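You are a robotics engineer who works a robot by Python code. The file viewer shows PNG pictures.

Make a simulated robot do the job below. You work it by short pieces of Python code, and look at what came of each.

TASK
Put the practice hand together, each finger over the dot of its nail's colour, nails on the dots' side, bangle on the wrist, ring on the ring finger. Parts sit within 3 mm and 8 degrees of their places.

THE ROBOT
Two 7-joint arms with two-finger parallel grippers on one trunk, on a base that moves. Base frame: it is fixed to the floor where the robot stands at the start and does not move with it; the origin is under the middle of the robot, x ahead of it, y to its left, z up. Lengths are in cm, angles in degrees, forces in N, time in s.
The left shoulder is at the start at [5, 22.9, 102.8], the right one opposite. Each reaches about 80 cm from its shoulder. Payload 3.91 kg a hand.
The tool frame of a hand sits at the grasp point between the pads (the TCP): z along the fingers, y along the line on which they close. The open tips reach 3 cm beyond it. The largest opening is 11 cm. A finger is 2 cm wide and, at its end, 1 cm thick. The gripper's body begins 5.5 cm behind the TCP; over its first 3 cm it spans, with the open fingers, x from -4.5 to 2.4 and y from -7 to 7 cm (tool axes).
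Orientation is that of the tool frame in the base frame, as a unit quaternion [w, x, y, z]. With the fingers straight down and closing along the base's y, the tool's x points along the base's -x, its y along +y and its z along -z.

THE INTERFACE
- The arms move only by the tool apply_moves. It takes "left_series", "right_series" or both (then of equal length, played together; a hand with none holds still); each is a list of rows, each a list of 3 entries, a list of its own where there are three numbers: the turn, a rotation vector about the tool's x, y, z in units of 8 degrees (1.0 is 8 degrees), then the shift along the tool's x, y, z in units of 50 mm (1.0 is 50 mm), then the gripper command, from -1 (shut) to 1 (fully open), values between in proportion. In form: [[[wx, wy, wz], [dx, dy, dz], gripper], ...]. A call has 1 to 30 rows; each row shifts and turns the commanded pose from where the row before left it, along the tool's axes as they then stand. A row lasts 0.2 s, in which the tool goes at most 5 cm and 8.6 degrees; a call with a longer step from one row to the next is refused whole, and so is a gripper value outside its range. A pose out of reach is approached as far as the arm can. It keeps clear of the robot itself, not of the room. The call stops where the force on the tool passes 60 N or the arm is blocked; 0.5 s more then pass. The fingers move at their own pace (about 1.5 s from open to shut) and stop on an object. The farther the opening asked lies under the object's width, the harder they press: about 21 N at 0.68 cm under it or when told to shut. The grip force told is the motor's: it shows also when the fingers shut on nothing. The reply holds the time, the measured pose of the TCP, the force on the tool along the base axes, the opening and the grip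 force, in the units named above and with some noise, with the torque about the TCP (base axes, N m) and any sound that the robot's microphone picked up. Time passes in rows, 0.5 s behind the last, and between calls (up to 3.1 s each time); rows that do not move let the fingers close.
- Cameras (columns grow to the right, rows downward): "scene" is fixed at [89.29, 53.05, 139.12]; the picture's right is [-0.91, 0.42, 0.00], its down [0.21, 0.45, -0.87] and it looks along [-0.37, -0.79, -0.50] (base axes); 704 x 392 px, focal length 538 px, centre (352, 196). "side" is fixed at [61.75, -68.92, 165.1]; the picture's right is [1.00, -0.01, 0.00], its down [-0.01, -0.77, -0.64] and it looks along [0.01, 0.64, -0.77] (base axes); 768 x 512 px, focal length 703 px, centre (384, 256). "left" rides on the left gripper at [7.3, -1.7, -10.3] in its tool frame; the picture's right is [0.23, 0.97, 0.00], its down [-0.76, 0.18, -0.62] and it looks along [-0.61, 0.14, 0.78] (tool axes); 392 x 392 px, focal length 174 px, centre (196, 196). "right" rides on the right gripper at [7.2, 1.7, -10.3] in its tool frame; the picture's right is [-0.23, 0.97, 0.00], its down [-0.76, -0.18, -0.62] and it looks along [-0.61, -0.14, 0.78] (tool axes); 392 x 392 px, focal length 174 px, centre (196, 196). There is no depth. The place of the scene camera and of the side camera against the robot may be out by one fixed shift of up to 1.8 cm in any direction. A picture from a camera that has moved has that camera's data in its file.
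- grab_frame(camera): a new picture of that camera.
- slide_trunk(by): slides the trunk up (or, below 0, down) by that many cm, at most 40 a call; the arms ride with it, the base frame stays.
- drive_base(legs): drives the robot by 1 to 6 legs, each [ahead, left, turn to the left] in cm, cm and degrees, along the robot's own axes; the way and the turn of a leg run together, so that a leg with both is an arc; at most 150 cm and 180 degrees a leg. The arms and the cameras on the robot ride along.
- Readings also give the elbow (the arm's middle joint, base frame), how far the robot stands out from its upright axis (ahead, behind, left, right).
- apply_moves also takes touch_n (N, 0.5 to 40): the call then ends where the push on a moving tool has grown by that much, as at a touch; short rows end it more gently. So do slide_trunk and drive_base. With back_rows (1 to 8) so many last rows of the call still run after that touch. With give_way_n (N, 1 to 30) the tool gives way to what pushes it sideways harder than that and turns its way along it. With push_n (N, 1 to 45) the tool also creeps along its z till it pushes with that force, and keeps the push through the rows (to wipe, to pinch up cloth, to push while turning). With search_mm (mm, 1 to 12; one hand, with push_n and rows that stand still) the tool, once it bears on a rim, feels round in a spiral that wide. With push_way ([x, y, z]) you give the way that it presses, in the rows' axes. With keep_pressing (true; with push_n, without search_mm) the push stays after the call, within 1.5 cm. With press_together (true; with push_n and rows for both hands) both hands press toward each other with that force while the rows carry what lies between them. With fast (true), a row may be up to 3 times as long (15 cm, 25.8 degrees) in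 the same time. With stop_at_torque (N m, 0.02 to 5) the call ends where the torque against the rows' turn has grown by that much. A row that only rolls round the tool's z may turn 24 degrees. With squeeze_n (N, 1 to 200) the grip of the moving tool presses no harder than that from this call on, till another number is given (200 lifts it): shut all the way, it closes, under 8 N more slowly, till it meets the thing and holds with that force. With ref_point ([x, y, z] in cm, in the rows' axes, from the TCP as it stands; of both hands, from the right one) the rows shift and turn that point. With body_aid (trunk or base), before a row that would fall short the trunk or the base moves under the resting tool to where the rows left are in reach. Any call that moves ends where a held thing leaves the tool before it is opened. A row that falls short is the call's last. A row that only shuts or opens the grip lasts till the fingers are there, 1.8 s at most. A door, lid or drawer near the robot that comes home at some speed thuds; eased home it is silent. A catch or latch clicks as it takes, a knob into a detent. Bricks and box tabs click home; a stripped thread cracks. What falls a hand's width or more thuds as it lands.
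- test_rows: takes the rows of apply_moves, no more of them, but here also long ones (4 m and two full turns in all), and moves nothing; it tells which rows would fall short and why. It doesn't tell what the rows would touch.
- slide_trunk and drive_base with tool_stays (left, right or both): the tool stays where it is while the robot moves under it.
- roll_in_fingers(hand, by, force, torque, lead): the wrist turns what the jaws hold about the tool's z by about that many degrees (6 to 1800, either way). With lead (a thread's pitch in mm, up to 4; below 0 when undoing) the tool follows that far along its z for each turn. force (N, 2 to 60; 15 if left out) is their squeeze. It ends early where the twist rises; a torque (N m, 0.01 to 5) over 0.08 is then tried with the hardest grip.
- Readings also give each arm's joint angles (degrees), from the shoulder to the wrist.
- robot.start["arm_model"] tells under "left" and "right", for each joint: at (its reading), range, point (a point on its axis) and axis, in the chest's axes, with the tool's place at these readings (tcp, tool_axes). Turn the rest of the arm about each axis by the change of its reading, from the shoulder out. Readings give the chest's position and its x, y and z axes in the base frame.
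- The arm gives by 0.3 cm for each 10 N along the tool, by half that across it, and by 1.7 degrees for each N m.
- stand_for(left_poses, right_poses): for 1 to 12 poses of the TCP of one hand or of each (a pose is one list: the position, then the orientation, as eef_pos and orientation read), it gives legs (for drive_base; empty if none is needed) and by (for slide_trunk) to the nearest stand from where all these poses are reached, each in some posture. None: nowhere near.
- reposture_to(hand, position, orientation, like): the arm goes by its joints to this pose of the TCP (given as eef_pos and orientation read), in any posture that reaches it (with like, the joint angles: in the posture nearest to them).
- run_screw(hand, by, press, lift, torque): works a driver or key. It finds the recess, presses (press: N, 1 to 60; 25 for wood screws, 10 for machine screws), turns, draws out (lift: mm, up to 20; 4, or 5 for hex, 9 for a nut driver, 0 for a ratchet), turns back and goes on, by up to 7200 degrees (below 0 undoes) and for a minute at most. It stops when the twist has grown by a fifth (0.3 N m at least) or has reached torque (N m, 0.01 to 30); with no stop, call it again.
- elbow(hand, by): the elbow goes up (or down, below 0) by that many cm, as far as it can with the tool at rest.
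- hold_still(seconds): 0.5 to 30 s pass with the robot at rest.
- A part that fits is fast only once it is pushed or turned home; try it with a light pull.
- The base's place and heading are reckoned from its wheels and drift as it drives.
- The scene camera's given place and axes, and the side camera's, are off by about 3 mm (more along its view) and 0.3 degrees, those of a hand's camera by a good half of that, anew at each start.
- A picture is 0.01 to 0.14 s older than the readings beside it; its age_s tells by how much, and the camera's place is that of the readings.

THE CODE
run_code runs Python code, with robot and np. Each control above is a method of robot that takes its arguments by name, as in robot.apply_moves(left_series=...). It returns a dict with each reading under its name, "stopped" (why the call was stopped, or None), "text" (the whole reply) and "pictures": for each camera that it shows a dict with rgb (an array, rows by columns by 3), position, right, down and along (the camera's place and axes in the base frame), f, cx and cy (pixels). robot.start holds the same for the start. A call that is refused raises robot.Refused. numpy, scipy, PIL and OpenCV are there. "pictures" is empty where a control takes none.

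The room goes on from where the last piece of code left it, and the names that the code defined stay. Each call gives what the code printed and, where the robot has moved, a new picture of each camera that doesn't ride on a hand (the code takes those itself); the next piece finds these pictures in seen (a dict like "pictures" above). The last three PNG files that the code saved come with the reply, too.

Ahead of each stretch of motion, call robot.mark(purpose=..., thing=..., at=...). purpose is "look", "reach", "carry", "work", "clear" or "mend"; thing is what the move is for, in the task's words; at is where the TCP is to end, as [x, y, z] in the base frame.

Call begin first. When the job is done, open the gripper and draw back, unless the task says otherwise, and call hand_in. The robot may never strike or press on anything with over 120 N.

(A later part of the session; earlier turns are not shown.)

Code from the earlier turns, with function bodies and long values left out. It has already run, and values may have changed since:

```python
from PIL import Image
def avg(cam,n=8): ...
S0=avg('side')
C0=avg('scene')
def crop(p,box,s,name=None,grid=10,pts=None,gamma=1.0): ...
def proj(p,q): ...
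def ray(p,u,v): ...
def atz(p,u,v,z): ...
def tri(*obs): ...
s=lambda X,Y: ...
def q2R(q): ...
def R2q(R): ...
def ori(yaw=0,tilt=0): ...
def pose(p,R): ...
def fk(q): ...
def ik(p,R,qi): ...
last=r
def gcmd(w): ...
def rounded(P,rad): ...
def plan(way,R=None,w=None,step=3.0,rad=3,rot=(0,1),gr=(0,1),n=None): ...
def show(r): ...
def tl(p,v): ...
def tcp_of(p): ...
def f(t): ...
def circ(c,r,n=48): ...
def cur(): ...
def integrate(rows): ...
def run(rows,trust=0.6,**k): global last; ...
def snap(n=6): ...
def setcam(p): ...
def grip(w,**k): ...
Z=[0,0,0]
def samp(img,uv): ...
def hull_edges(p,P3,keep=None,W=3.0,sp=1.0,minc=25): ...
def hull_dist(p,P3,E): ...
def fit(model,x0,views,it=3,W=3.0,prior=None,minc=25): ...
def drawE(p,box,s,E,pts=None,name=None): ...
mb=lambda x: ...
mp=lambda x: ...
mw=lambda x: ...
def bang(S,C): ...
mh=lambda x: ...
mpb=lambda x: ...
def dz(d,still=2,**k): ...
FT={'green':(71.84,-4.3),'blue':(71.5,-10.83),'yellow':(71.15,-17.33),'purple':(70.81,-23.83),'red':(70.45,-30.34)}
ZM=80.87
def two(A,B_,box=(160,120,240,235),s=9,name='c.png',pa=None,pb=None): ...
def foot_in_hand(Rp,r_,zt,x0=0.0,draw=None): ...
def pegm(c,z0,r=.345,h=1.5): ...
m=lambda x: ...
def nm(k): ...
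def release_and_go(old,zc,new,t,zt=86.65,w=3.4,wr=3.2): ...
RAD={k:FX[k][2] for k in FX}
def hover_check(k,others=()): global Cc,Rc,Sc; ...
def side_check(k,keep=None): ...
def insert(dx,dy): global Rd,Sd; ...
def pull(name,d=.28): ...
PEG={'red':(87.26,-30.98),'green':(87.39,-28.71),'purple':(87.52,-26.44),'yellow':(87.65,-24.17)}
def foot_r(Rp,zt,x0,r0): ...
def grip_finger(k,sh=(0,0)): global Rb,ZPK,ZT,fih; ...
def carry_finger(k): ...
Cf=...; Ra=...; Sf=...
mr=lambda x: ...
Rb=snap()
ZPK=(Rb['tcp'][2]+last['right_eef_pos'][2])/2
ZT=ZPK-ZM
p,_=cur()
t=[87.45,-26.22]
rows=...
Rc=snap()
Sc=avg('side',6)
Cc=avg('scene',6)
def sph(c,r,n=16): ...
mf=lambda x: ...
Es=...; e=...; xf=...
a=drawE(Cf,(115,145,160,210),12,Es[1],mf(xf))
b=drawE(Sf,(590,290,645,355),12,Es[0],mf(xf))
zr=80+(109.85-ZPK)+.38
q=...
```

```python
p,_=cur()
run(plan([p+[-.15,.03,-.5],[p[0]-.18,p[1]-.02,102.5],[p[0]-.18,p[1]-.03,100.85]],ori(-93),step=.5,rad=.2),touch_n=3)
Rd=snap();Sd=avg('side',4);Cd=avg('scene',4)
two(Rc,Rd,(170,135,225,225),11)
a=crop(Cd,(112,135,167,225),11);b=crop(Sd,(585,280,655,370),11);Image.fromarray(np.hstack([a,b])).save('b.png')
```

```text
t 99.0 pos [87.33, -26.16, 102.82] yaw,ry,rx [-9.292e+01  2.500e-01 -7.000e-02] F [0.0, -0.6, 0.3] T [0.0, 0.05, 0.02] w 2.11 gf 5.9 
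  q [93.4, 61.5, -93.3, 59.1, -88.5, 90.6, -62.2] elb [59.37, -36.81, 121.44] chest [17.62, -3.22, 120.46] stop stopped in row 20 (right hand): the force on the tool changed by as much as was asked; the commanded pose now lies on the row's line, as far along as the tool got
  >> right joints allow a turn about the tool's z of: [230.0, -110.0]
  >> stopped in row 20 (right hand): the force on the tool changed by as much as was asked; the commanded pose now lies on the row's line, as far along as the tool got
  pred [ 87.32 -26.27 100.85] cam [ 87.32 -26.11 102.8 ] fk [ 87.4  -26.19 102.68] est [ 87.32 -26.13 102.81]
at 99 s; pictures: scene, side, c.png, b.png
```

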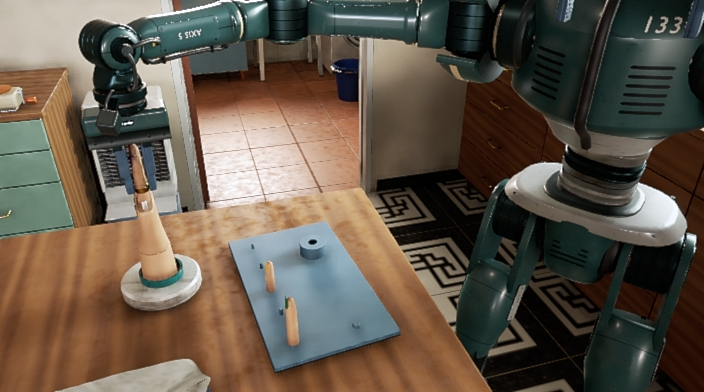

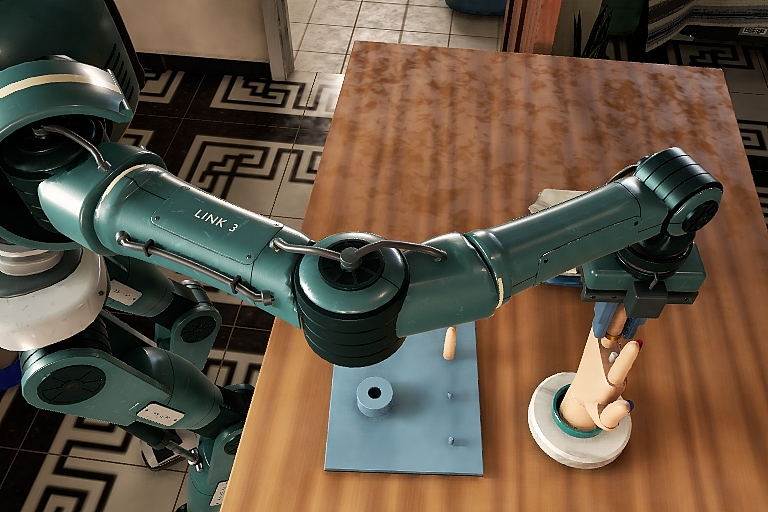

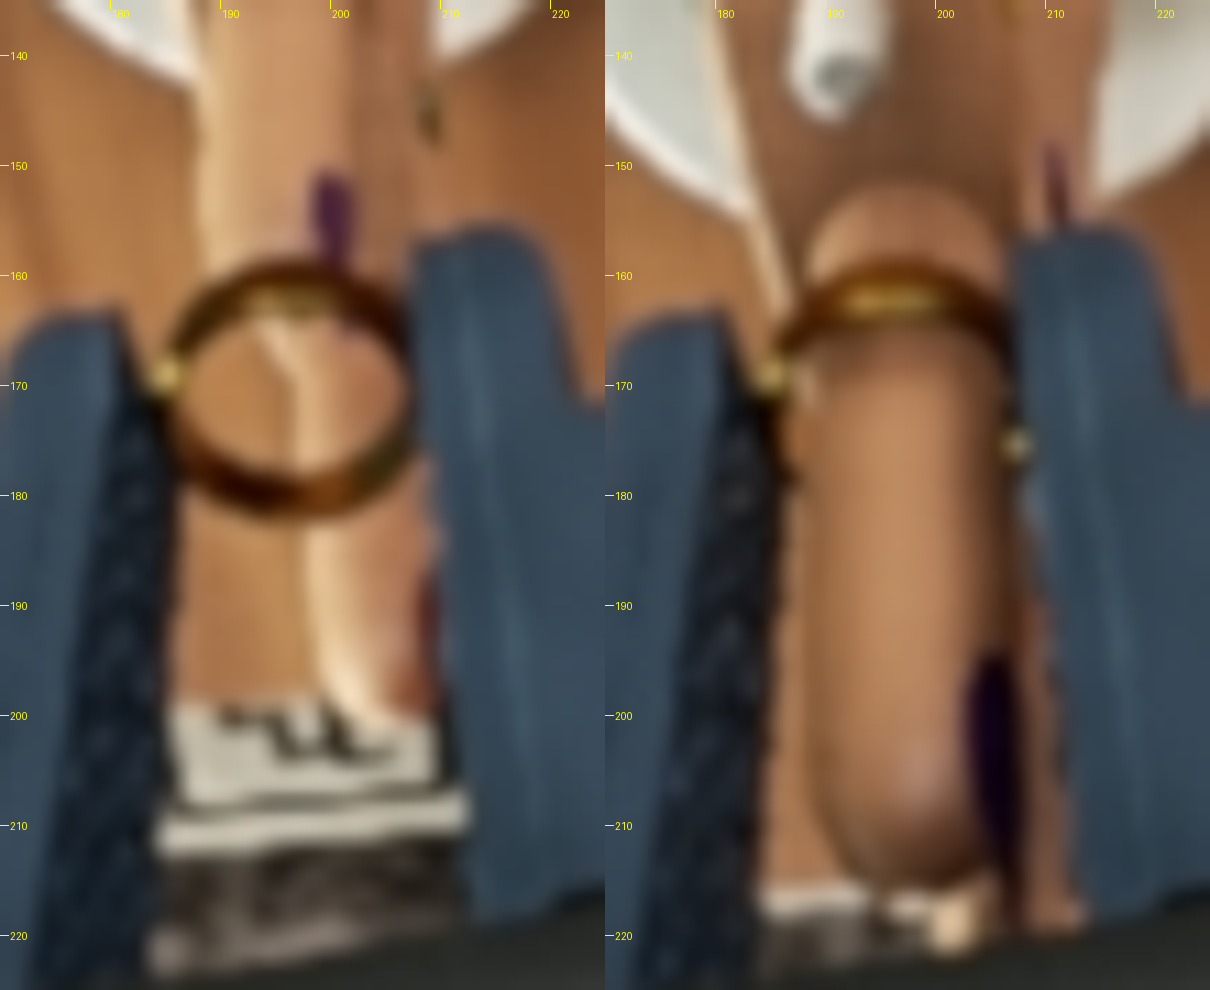

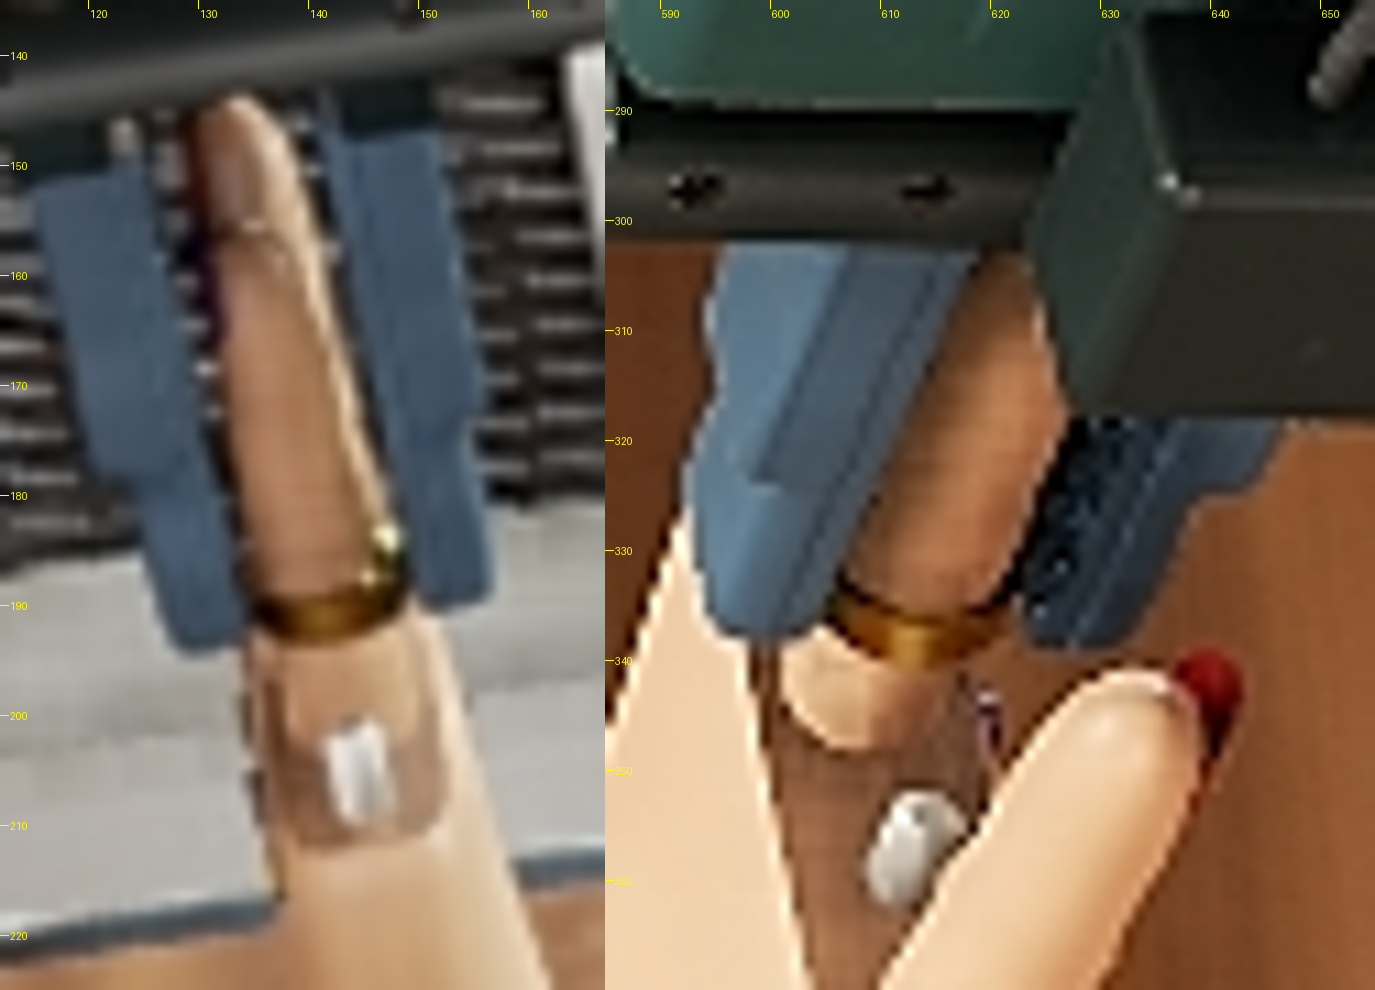

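```python
zt=Rd['tcp'][2]-97.6
m=lambda x:[tl(Rd,q) for q in circ([x[0],x[1],zt],.83,32)+circ([x[0],x[1],zt-1.8],.83,32)]
x,e,Es=fit(m,[-.15,.1],[(Rd,lambda q,n:q[1]<159)],W=2.5,minc=10);print(x,e)
drawE(Rd,(175,140,220,185),18,Es[0],[tl(Rd,q) for q in circ([-.06,.03,ZT],1.03,32)+circ([-.06,.03,ZT-.7],.9,32)],'a.png')
```

```text
[-0.18695794  0.05833651] 0.05951739033147874
at 99 s; pictures: a.png
```

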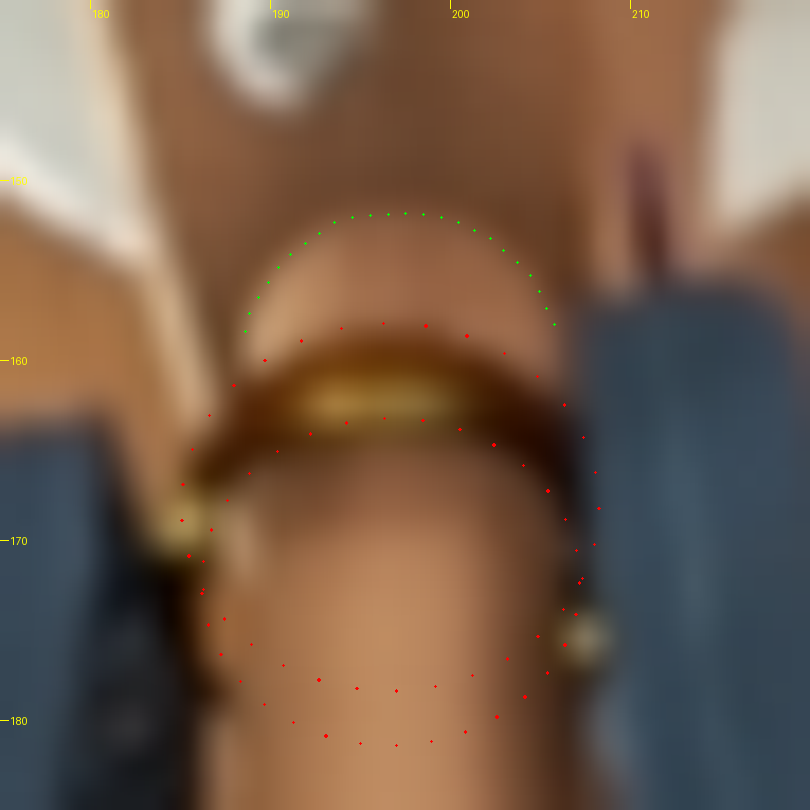

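```python
p,R=cur();d=R.apply([-.11,.04,0])
run(plan([p+d+[0,0,-.03],[p[0]+d[0],p[1]+d[1],100.8]],ori(-93),step=.35,rad=.05),touch_n=4)
Re=snap();Sd=avg('side',4);Cd=avg('scene',4)
two(Rd,Re,(170,135,225,225),11)
a=crop(Cd,(112,135,167,225),11);b=crop(Sd,(585,280,655,370),11);Image.fromarray(np.hstack([a,b])).save('b.png')
```

```text
t 100.8 pos [87.52, -26.36, 100.92] yaw,ry,rx [-9.292e+01  8.000e-02 -8.000e-02] F [0.1, 0.0, 0.6] T [0.0, 0.0, 0.01] w 2.11 gf 5.6 
  q [91.0, 61.6, -93.5, 59.1, -88.3, 88.1, -62.2] elb [59.54, -36.54, 120.81] chest [17.61, -3.22, 120.47] stop None
  >> right joints allow a turn about the tool's z of: [230.0, -110.0]
  pred [ 87.36 -26.25 100.8 ] cam [ 87.39 -26.21 100.85] fk [ 87.37 -26.3  100.66] est [ 87.4  -26.26 100.83]
at 101 s; pictures: scene, side, c.png, b.png
```

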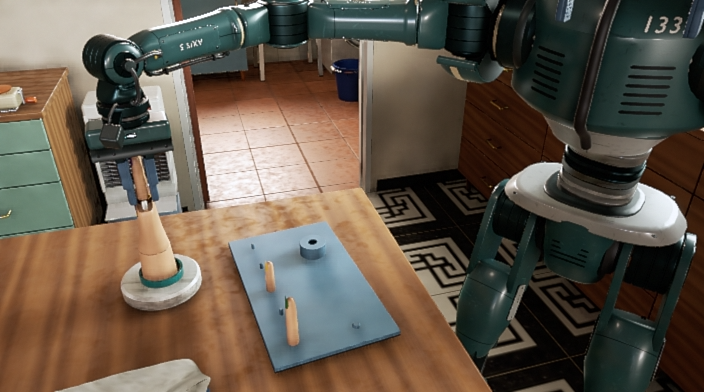

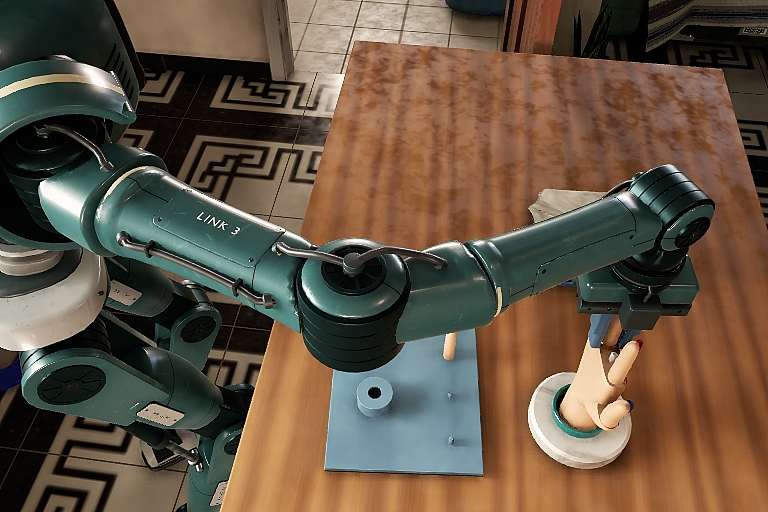

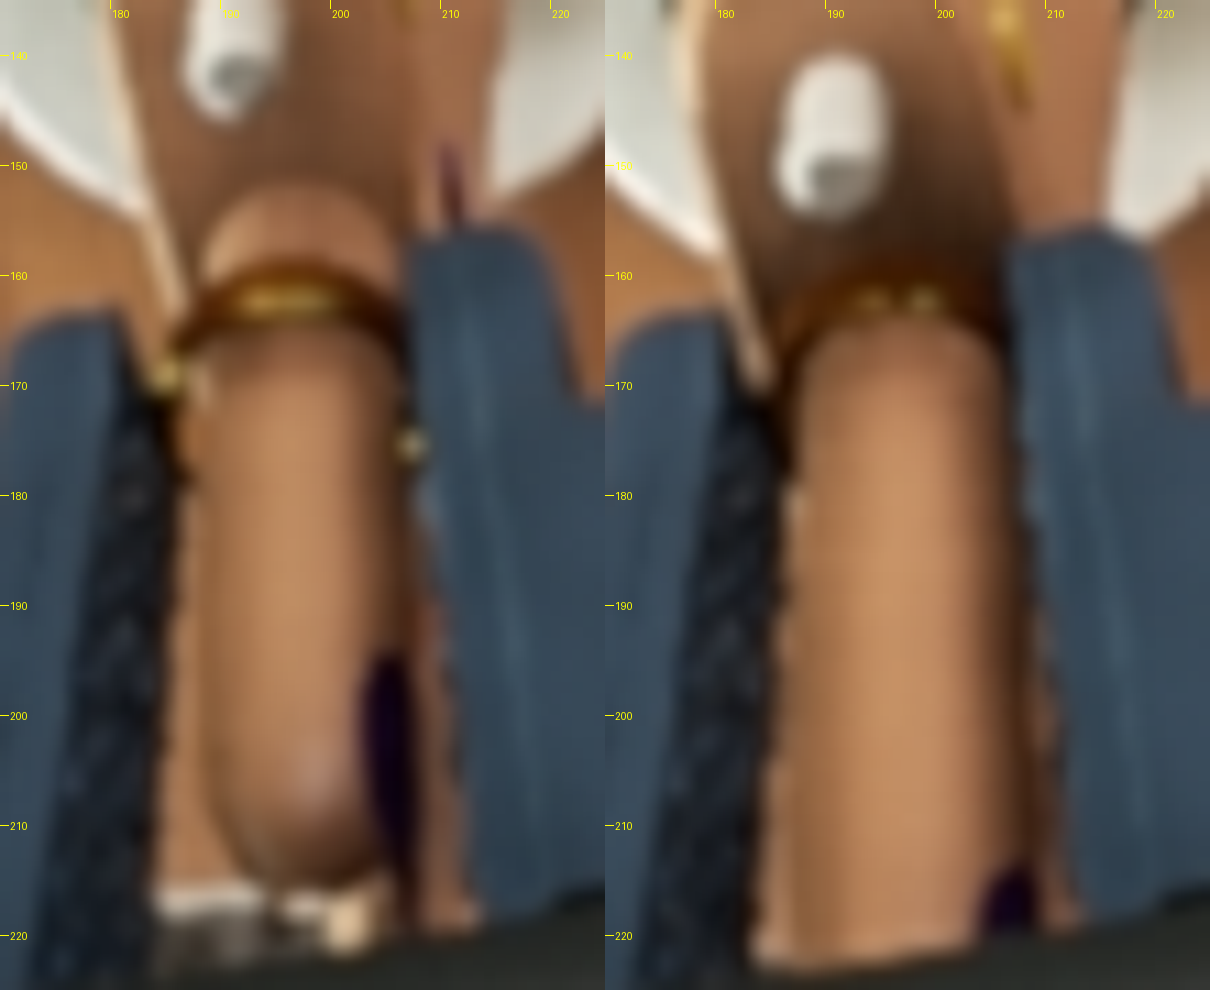

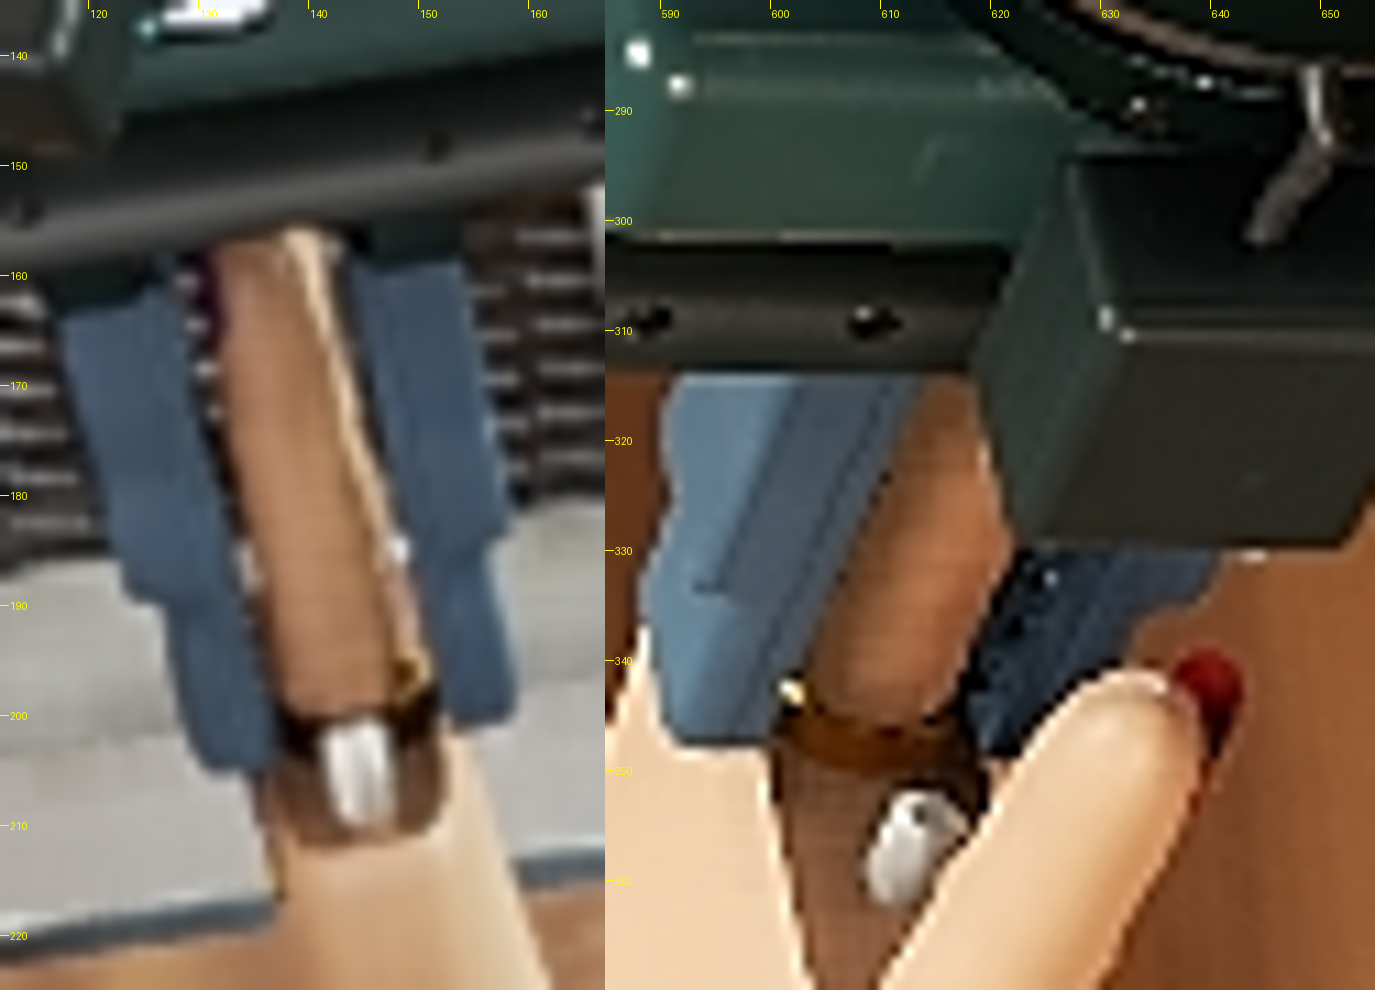

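```python
p,_=cur();robot.mark(purpose='clear',thing='ring',at=[p[0]+.3,p[1]+5.5,104]);grip(3.3,squeeze_n=200)
t=[71.86,-4.48];robot.mark(purpose='reach',thing=nm('green'),at=[*t,86.65])
run(plan([p+[0,.3,2.2],[p[0]+.3,p[1]+5.5,104],[*t,101],[*t,86.65]],ori(-93),3.3,step=2.8,rad=[1.5,2.2,6]))
Ra=snap();crop(Ra,(160,120,240,235),9,'c.png',pts=circ([*FT['green'],ZM],.85,16));fr=foot_r(Ra,Ra['tcp'][2]-ZM,(0,0),.86);print(fr)
Sg=avg('side',6);Cg=avg('scene',6);a=crop(Cg,(110,130,180,230),9);b=crop(Sg,(575,295,655,395),9);Image.fromarray(np.hstack([a,b])).save('a.png')
```

```text
t 101.4 pos [87.37, -26.26, 100.72] yaw,ry,rx [-9.292e+01  8.000e-02 -8.000e-02] F [-0.6, 0.0, 0.5] T [0.0, -0.02, -0.01] w 3.32 gf 0.0 
  q [90.9, 61.6, -93.5, 59.2, -88.3, 88.0, -62.2] elb [59.54, -36.54, 120.81] chest [17.62, -3.22, 120.46] stop None
  >> right joints allow a turn about the tool's z of: [230.0, -110.0]
  pred [ 87.4  -26.26 100.83] cam [ 87.35 -26.17 100.68] fk [ 87.35 -26.25 100.56] est [ 87.38 -26.24 100.78]
t 105.9 pos [71.94, -4.54, 86.54] yaw,ry,rx [-9.292e+01  8.000e-02 -8.000e-02] F [0.2, 0.4, -1.0] T [-0.01, -0.01, 0.03] w 3.32 gf 0.1 
  q [77.5, 48.7, -99.8, 91.8, -99.3, 71.3, -14.4] elb [61.74, -31.08, 115.62] chest [17.62, -3.22, 120.52] stop None
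  >> right joints allow a turn about the tool's z of: [190.0, -150.0]
  pred [71.86 -4.48 86.65] cam [71.89 -4.57 86.58] fk [71.94 -4.55 86.48] est [71.88 -4.51 86.61]
[ 0.09406463 -0.15235371  0.87817131]
at 106 s; pictures: scene, side, c.png, a.png
```

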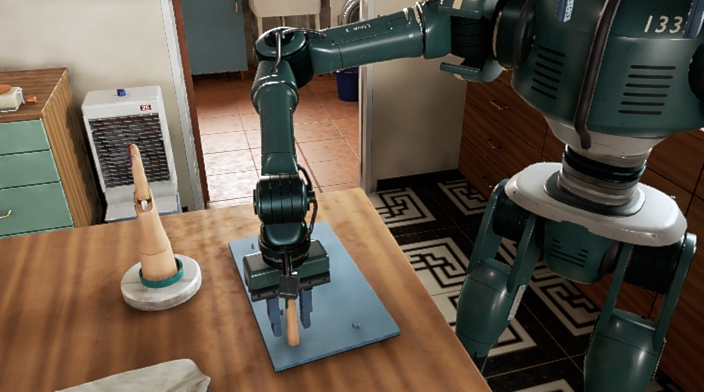

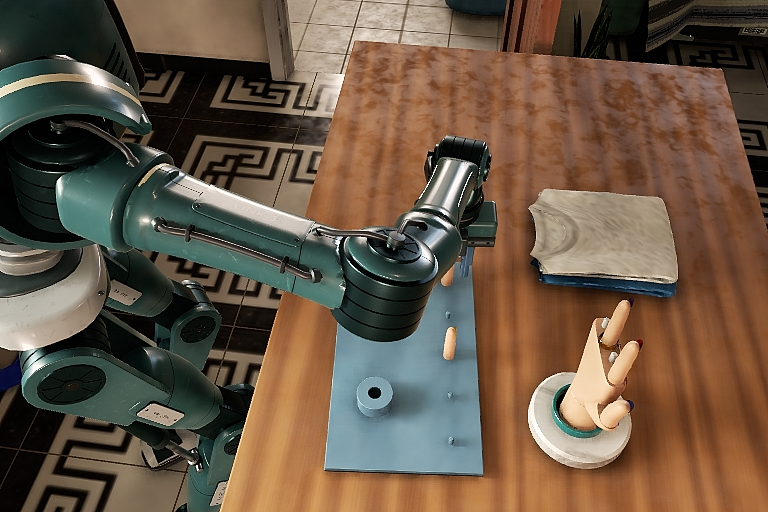

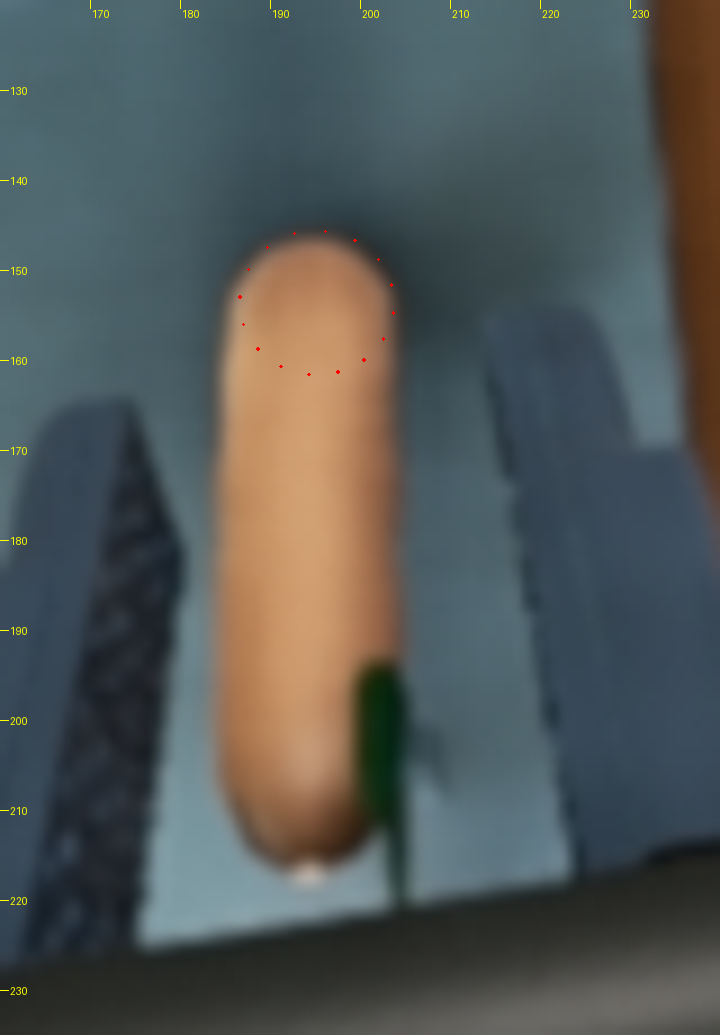

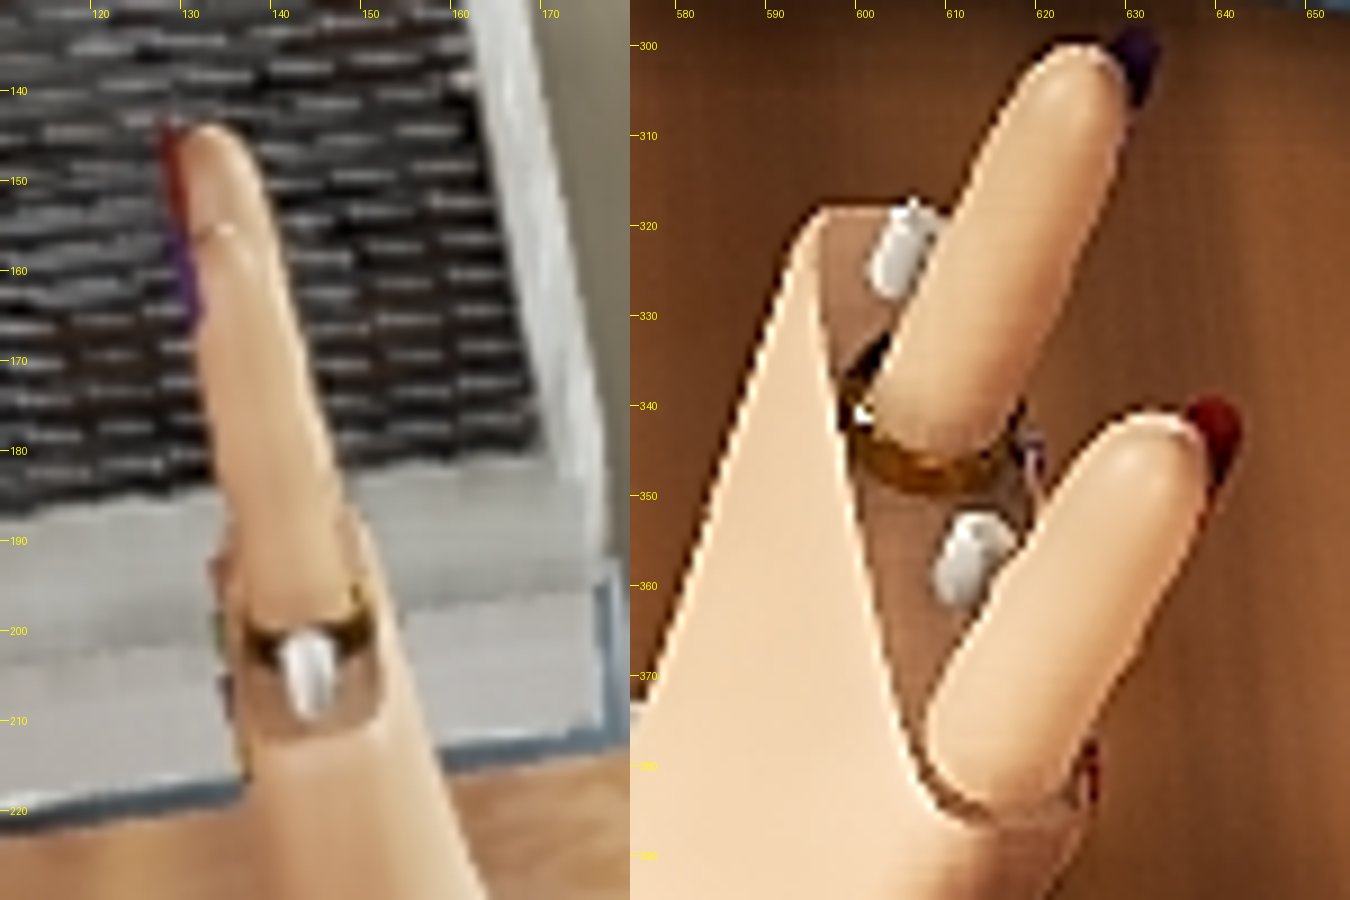

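```python
k='green';RAD[k]=.88
PEG['green']=(87.36,-28.66);PEG['purple']=(87.47,-26.40);PEG['yellow']=(87.60,-24.14)
if grip_finger(k,(0,-.15)):
    p,R=cur();t=np.r_[PEG[k],0]-ori(-93).apply([*fih,0])
    robot.mark(purpose='carry',thing=nm(k),at=[t[0],t[1],97.6+ZT])
    rows=plan([[p[0],p[1],98],[t[0]-4,t[1]+4,113.6],[t[0],t[1],113.6],[t[0],t[1],112.5]],ori(-93),step=3.2,rad=[7,2.8,1])
    print(robot.test_rows(right_series=rows)['text']);run(rows)
    run(plan([[t[0],t[1],111.8],[t[0],t[1],99.9+ZT]],ori(-93),step=.5,rad=.3),touch_n=3)
    hover_check('yellow',())
    print('green peg in tool from yellow: subtract 4.5')
    side_check(k,lambda q,n:q[1]>343 and q[0]<618)
```

```text
t 107.5 pos [71.83, -4.46, 86.63] yaw,ry,rx [-9.292e+01  8.000e-02 -8.000e-02] F [-0.6, -0.3, 0.2] T [-0.03, 0.0, 0.03] w 1.58 gf 20.3 
  q [77.4, 48.7, -99.8, 92.2, -99.5, 71.3, -14.0] elb [61.59, -30.92, 115.84] chest [17.62, -3.22, 120.52] stop None
  >> right joints allow a turn about the tool's z of: [190.0, -160.0]
  pred [71.73 -4.5  86.61] cam [71.82 -4.46 86.54] fk [71.72 -4.47 86.44] est [71.77 -4.49 86.6 ]
foot in hand [-0.01066996 -0.01456055] 0.09951546319914906
every row is in reach
t 111.8 pos [87.34, -28.57, 112.52] yaw,ry,rx [-9.292e+01  8.000e-02 -8.000e-02] F [0.0, 0.3, -0.2] T [0.0, 0.03, -0.01] w 1.58 gf 20.3 
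  q [103.1, 60.7, -89.0, 53.9, -92.3, 103.9, -66.8] elb [59.08, -36.85, 124.29] chest [17.59, -3.19, 120.55] stop None
  >> right joints allow a turn about the tool's z of: [240.0, -100.0]
  pred [ 87.38 -28.65 112.5 ] cam [ 87.14 -28.45 112.42] fk [ 87.18 -28.57 112.5 ] est [ 87.32 -28.59 112.49]
t 115.7 pos [87.4, -28.75, 105.7] yaw,ry,rx [-9.292e+01  8.000e-02 -8.000e-02] F [0.1, 0.1, 1.0] T [-0.05, 0.04, 0.03] w 1.58 gf 20.2 
  q [94.8, 63.3, -89.4, 57.5, -90.9, 95.4, -65.6] elb [58.78, -37.81, 122.06] chest [17.59, -3.18, 120.55] stop None
  >> right joints allow a turn about the tool's z of: [230.0, -100.0]
  pred [ 87.38 -28.65 105.65] cam [ 87.27 -28.76 105.63] fk [ 87.28 -28.74 105.62] est [ 87.36 -28.69 105.65]
peg yellow [ 87.59 -24.02] 0.1 tool [ 4.69 -0.01  8.15] -> target 4.69
green peg in tool from yellow: subtract 4.5
side: peg [ 87.81 -27.98] foot [ 87.86 -27.95] 0.2 move [-0.04 -0.03]
at 116 s; pictures: scene, side, c.png, b.png, a.png
```

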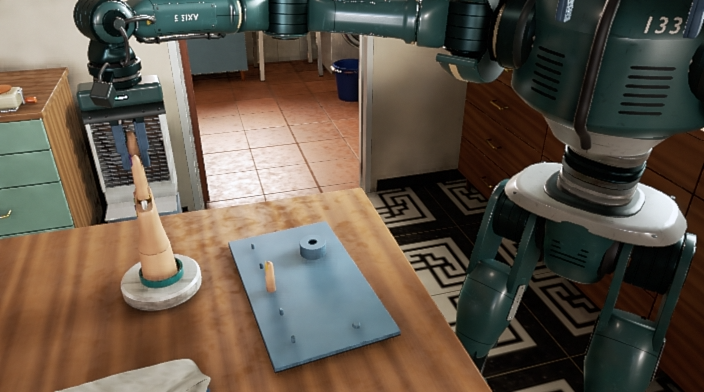

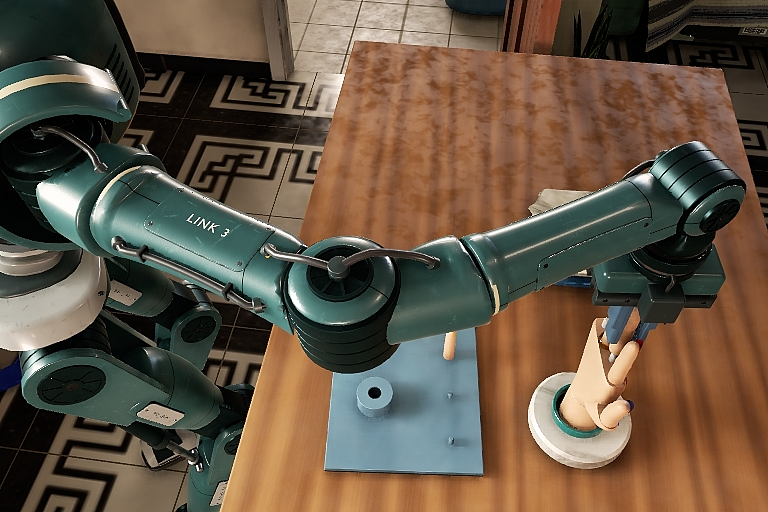

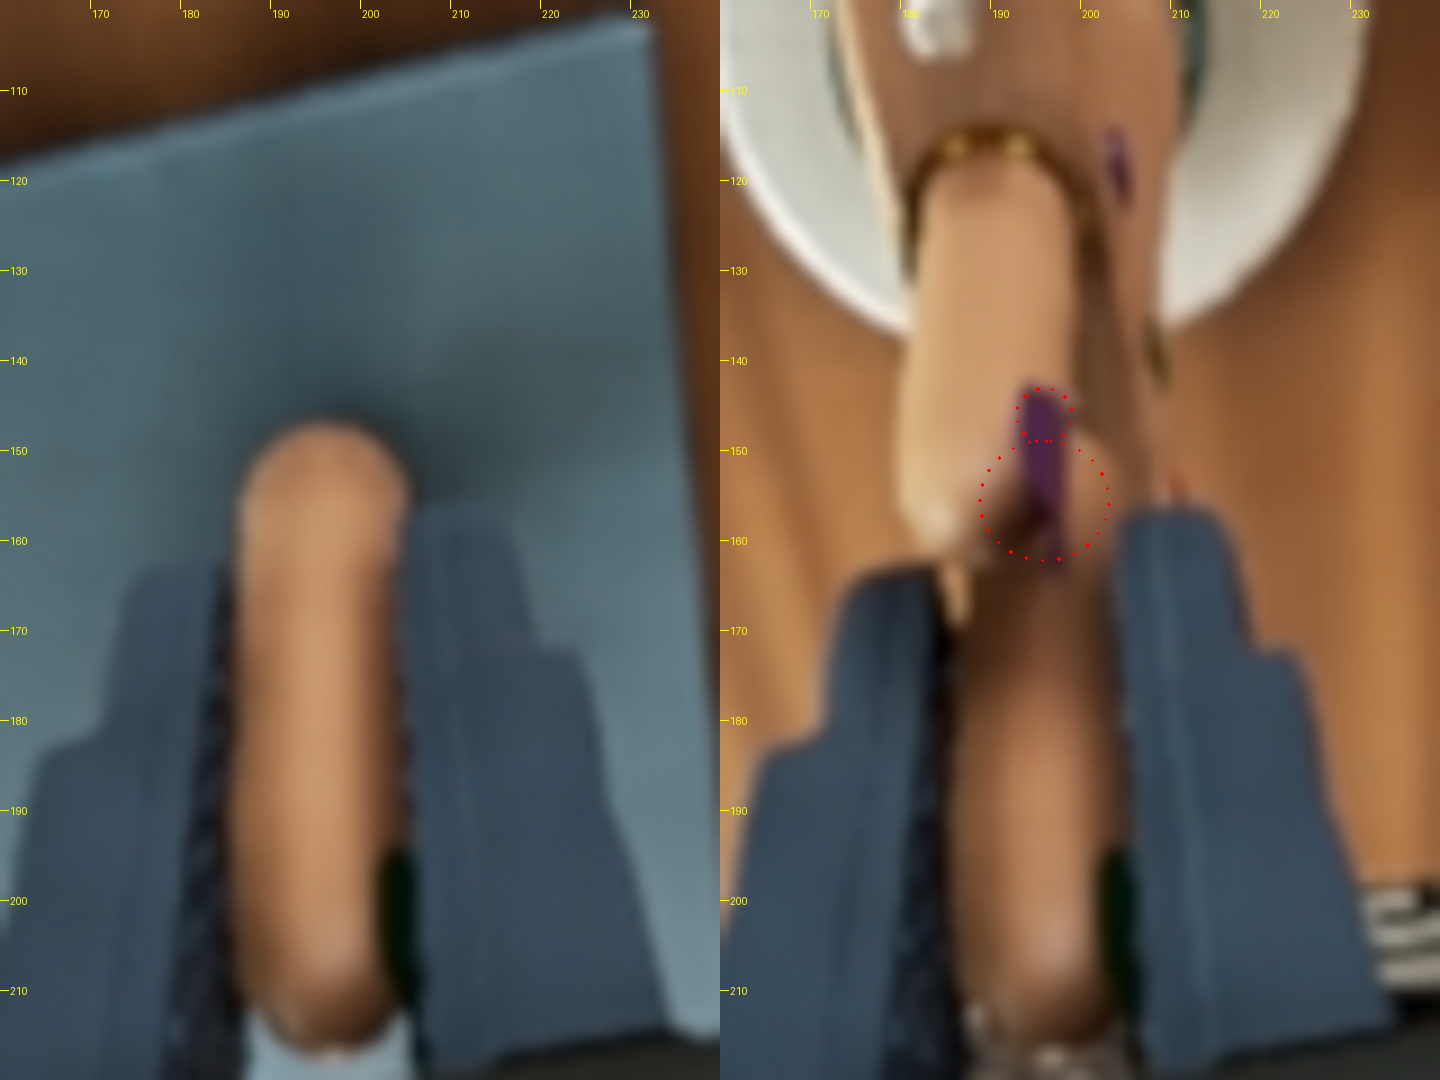

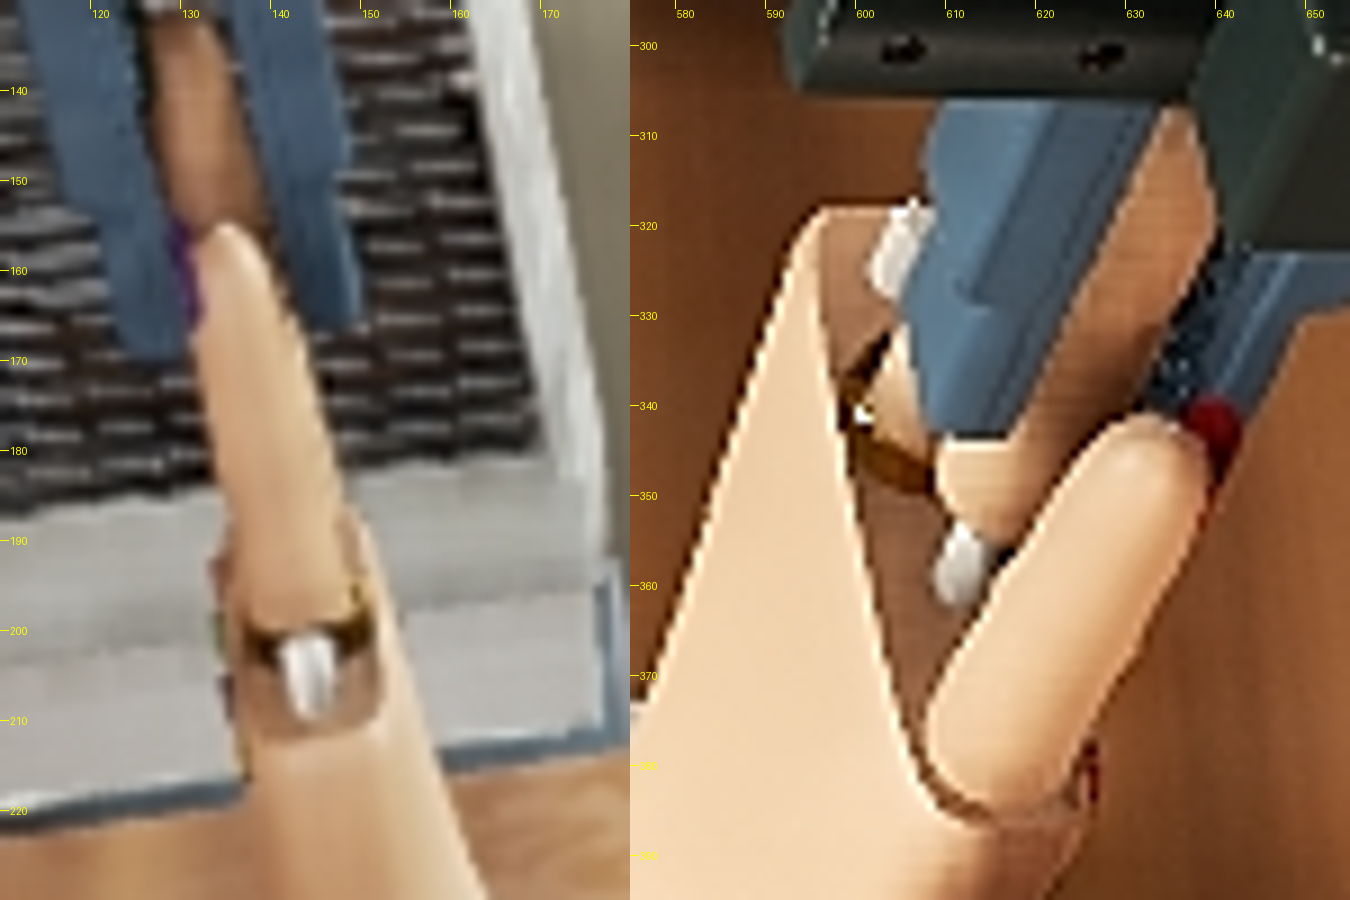

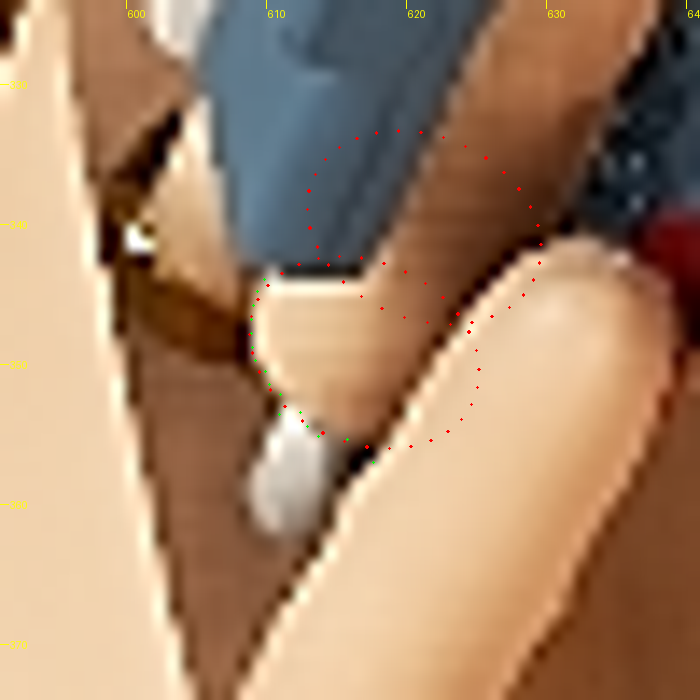

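```python
if insert(-.03,.05) and pull(nm('green')):
    p,_=cur();robot.mark(purpose='clear',thing=nm('green'),at=[p[0],p[1],111]);grip(3.3,trust=.3)
    t=[71.12,-17.2];robot.mark(purpose='reach',thing=nm('yellow'),at=[*t,86.65])
    run(plan([[p[0],p[1],112.2],[p[0]-5,p[1]+4,112.2],[*t,101],[*t,86.65]],ori(-93),3.3,step=3,rad=[1.7,3,6]))
    Ra=snap();crop(Ra,(160,120,240,235),9,'c.png',pts=circ([*FT['yellow'],ZM],.75,16));fr=foot_r(Ra,Ra['tcp'][2]-ZM,(-.2,0),.75);print(fr)
    Sg=avg('side',6);Cg=avg('scene',6);a=crop(Cg,(110,130,180,230),9);b=crop(Sg,(575,295,655,395),9);Image.fromarray(np.hstack([a,b])).save('a.png')
```

```text
t 118.5 pos [87.3, -28.61, 103.27] yaw,ry,rx [-9.292e+01  8.000e-02 -8.000e-02] F [0.0, 0.0, 0.6] T [-0.04, -0.07, 0.0] w 1.58 gf 20.4 
  q [93.9, 63.6, -93.0, 58.1, -89.0, 91.4, -65.2] elb [58.67, -38.02, 121.49] chest [17.59, -3.18, 120.57] stop stopped in row 10 (right hand): the force on the tool changed by as much as was asked; the commanded pose now lies on the row's line, as far along as the tool got
  >> right joints allow a turn about the tool's z of: [230.0, -100.0]
  >> heard: snap
  >> stopped in row 10 (right hand): the force on the tool changed by as much as was asked; the commanded pose now lies on the row's line, as far along as the tool got
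  pred [ 87.33 -28.64 102.9 ] cam [ 87.36 -28.67 103.35] fk [ 87.31 -28.71 103.27] est [ 87.33 -28.64 103.31]
expected seat 103.35
t 119.1 pos [87.31, -28.61, 103.27] yaw,ry,rx [-9.292e+01  2.500e-01 -7.000e-02] F [-1.5, 0.5, -4.7] T [0.06, -0.02, -0.01] w 1.58 gf 20.6 
  q [93.9, 63.6, -92.9, 58.1, -88.9, 91.5, -65.3] elb [58.67, -38.02, 121.49] chest [17.63, -3.19, 120.57] stop None
  >> right joints allow a turn about the tool's z of: [230.0, -100.0]
  pred [ 87.33 -28.64 103.59] cam [ 87.37 -28.68 103.34] fk [ 87.32 -28.67 103.28] est [ 87.33 -28.64 103.59]
PULL -4.7 rose 0.0 True
t 120.1 pos [87.32, -28.61, 103.29] yaw,ry,rx [-9.292e+01  8.000e-02 -8.000e-02] F [-0.6, -0.5, 0.1] T [-0.01, 0.02, 0.01] w 3.25 gf 0.0 
  q [93.9, 63.5, -92.9, 57.9, -88.9, 91.5, -65.3] elb [58.67, -38.02, 121.49] chest [17.59, -3.18, 120.58] stop None
  >> right joints allow a turn about the tool's z of: [230.0, -100.0]
  pred [ 87.33 -28.64 103.59] cam [ 87.39 -28.67 103.36] fk [ 87.33 -28.67 103.33] est [ 87.35 -28.64 103.4 ]
t 124.6 pos [71.1, -17.1, 86.83] yaw,ry,rx [-93.4   -0.     0.16] F [0.6, -0.1, -0.7] T [0.04, 0.0, 0.01] w 3.25 gf 0.2 
  q [77.0, 69.5, -101.6, 102.2, -100.0, 67.7, -24.0] elb [56.72, -40.79, 117.08] chest [17.75, -3.23, 120.69] stop None
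  >> right joints allow a turn about the tool's z of: [190.0, -140.0]
  pred [ 71.12 -17.2   86.65] cam [ 70.91 -17.02  86.75] fk [ 71.18 -17.1   86.83] est [ 71.07 -17.14  86.71]
[-0.39513565  0.03367802  0.75531734]
at 125 s; pictures: scene, side, b.png, c.png, a.png
```

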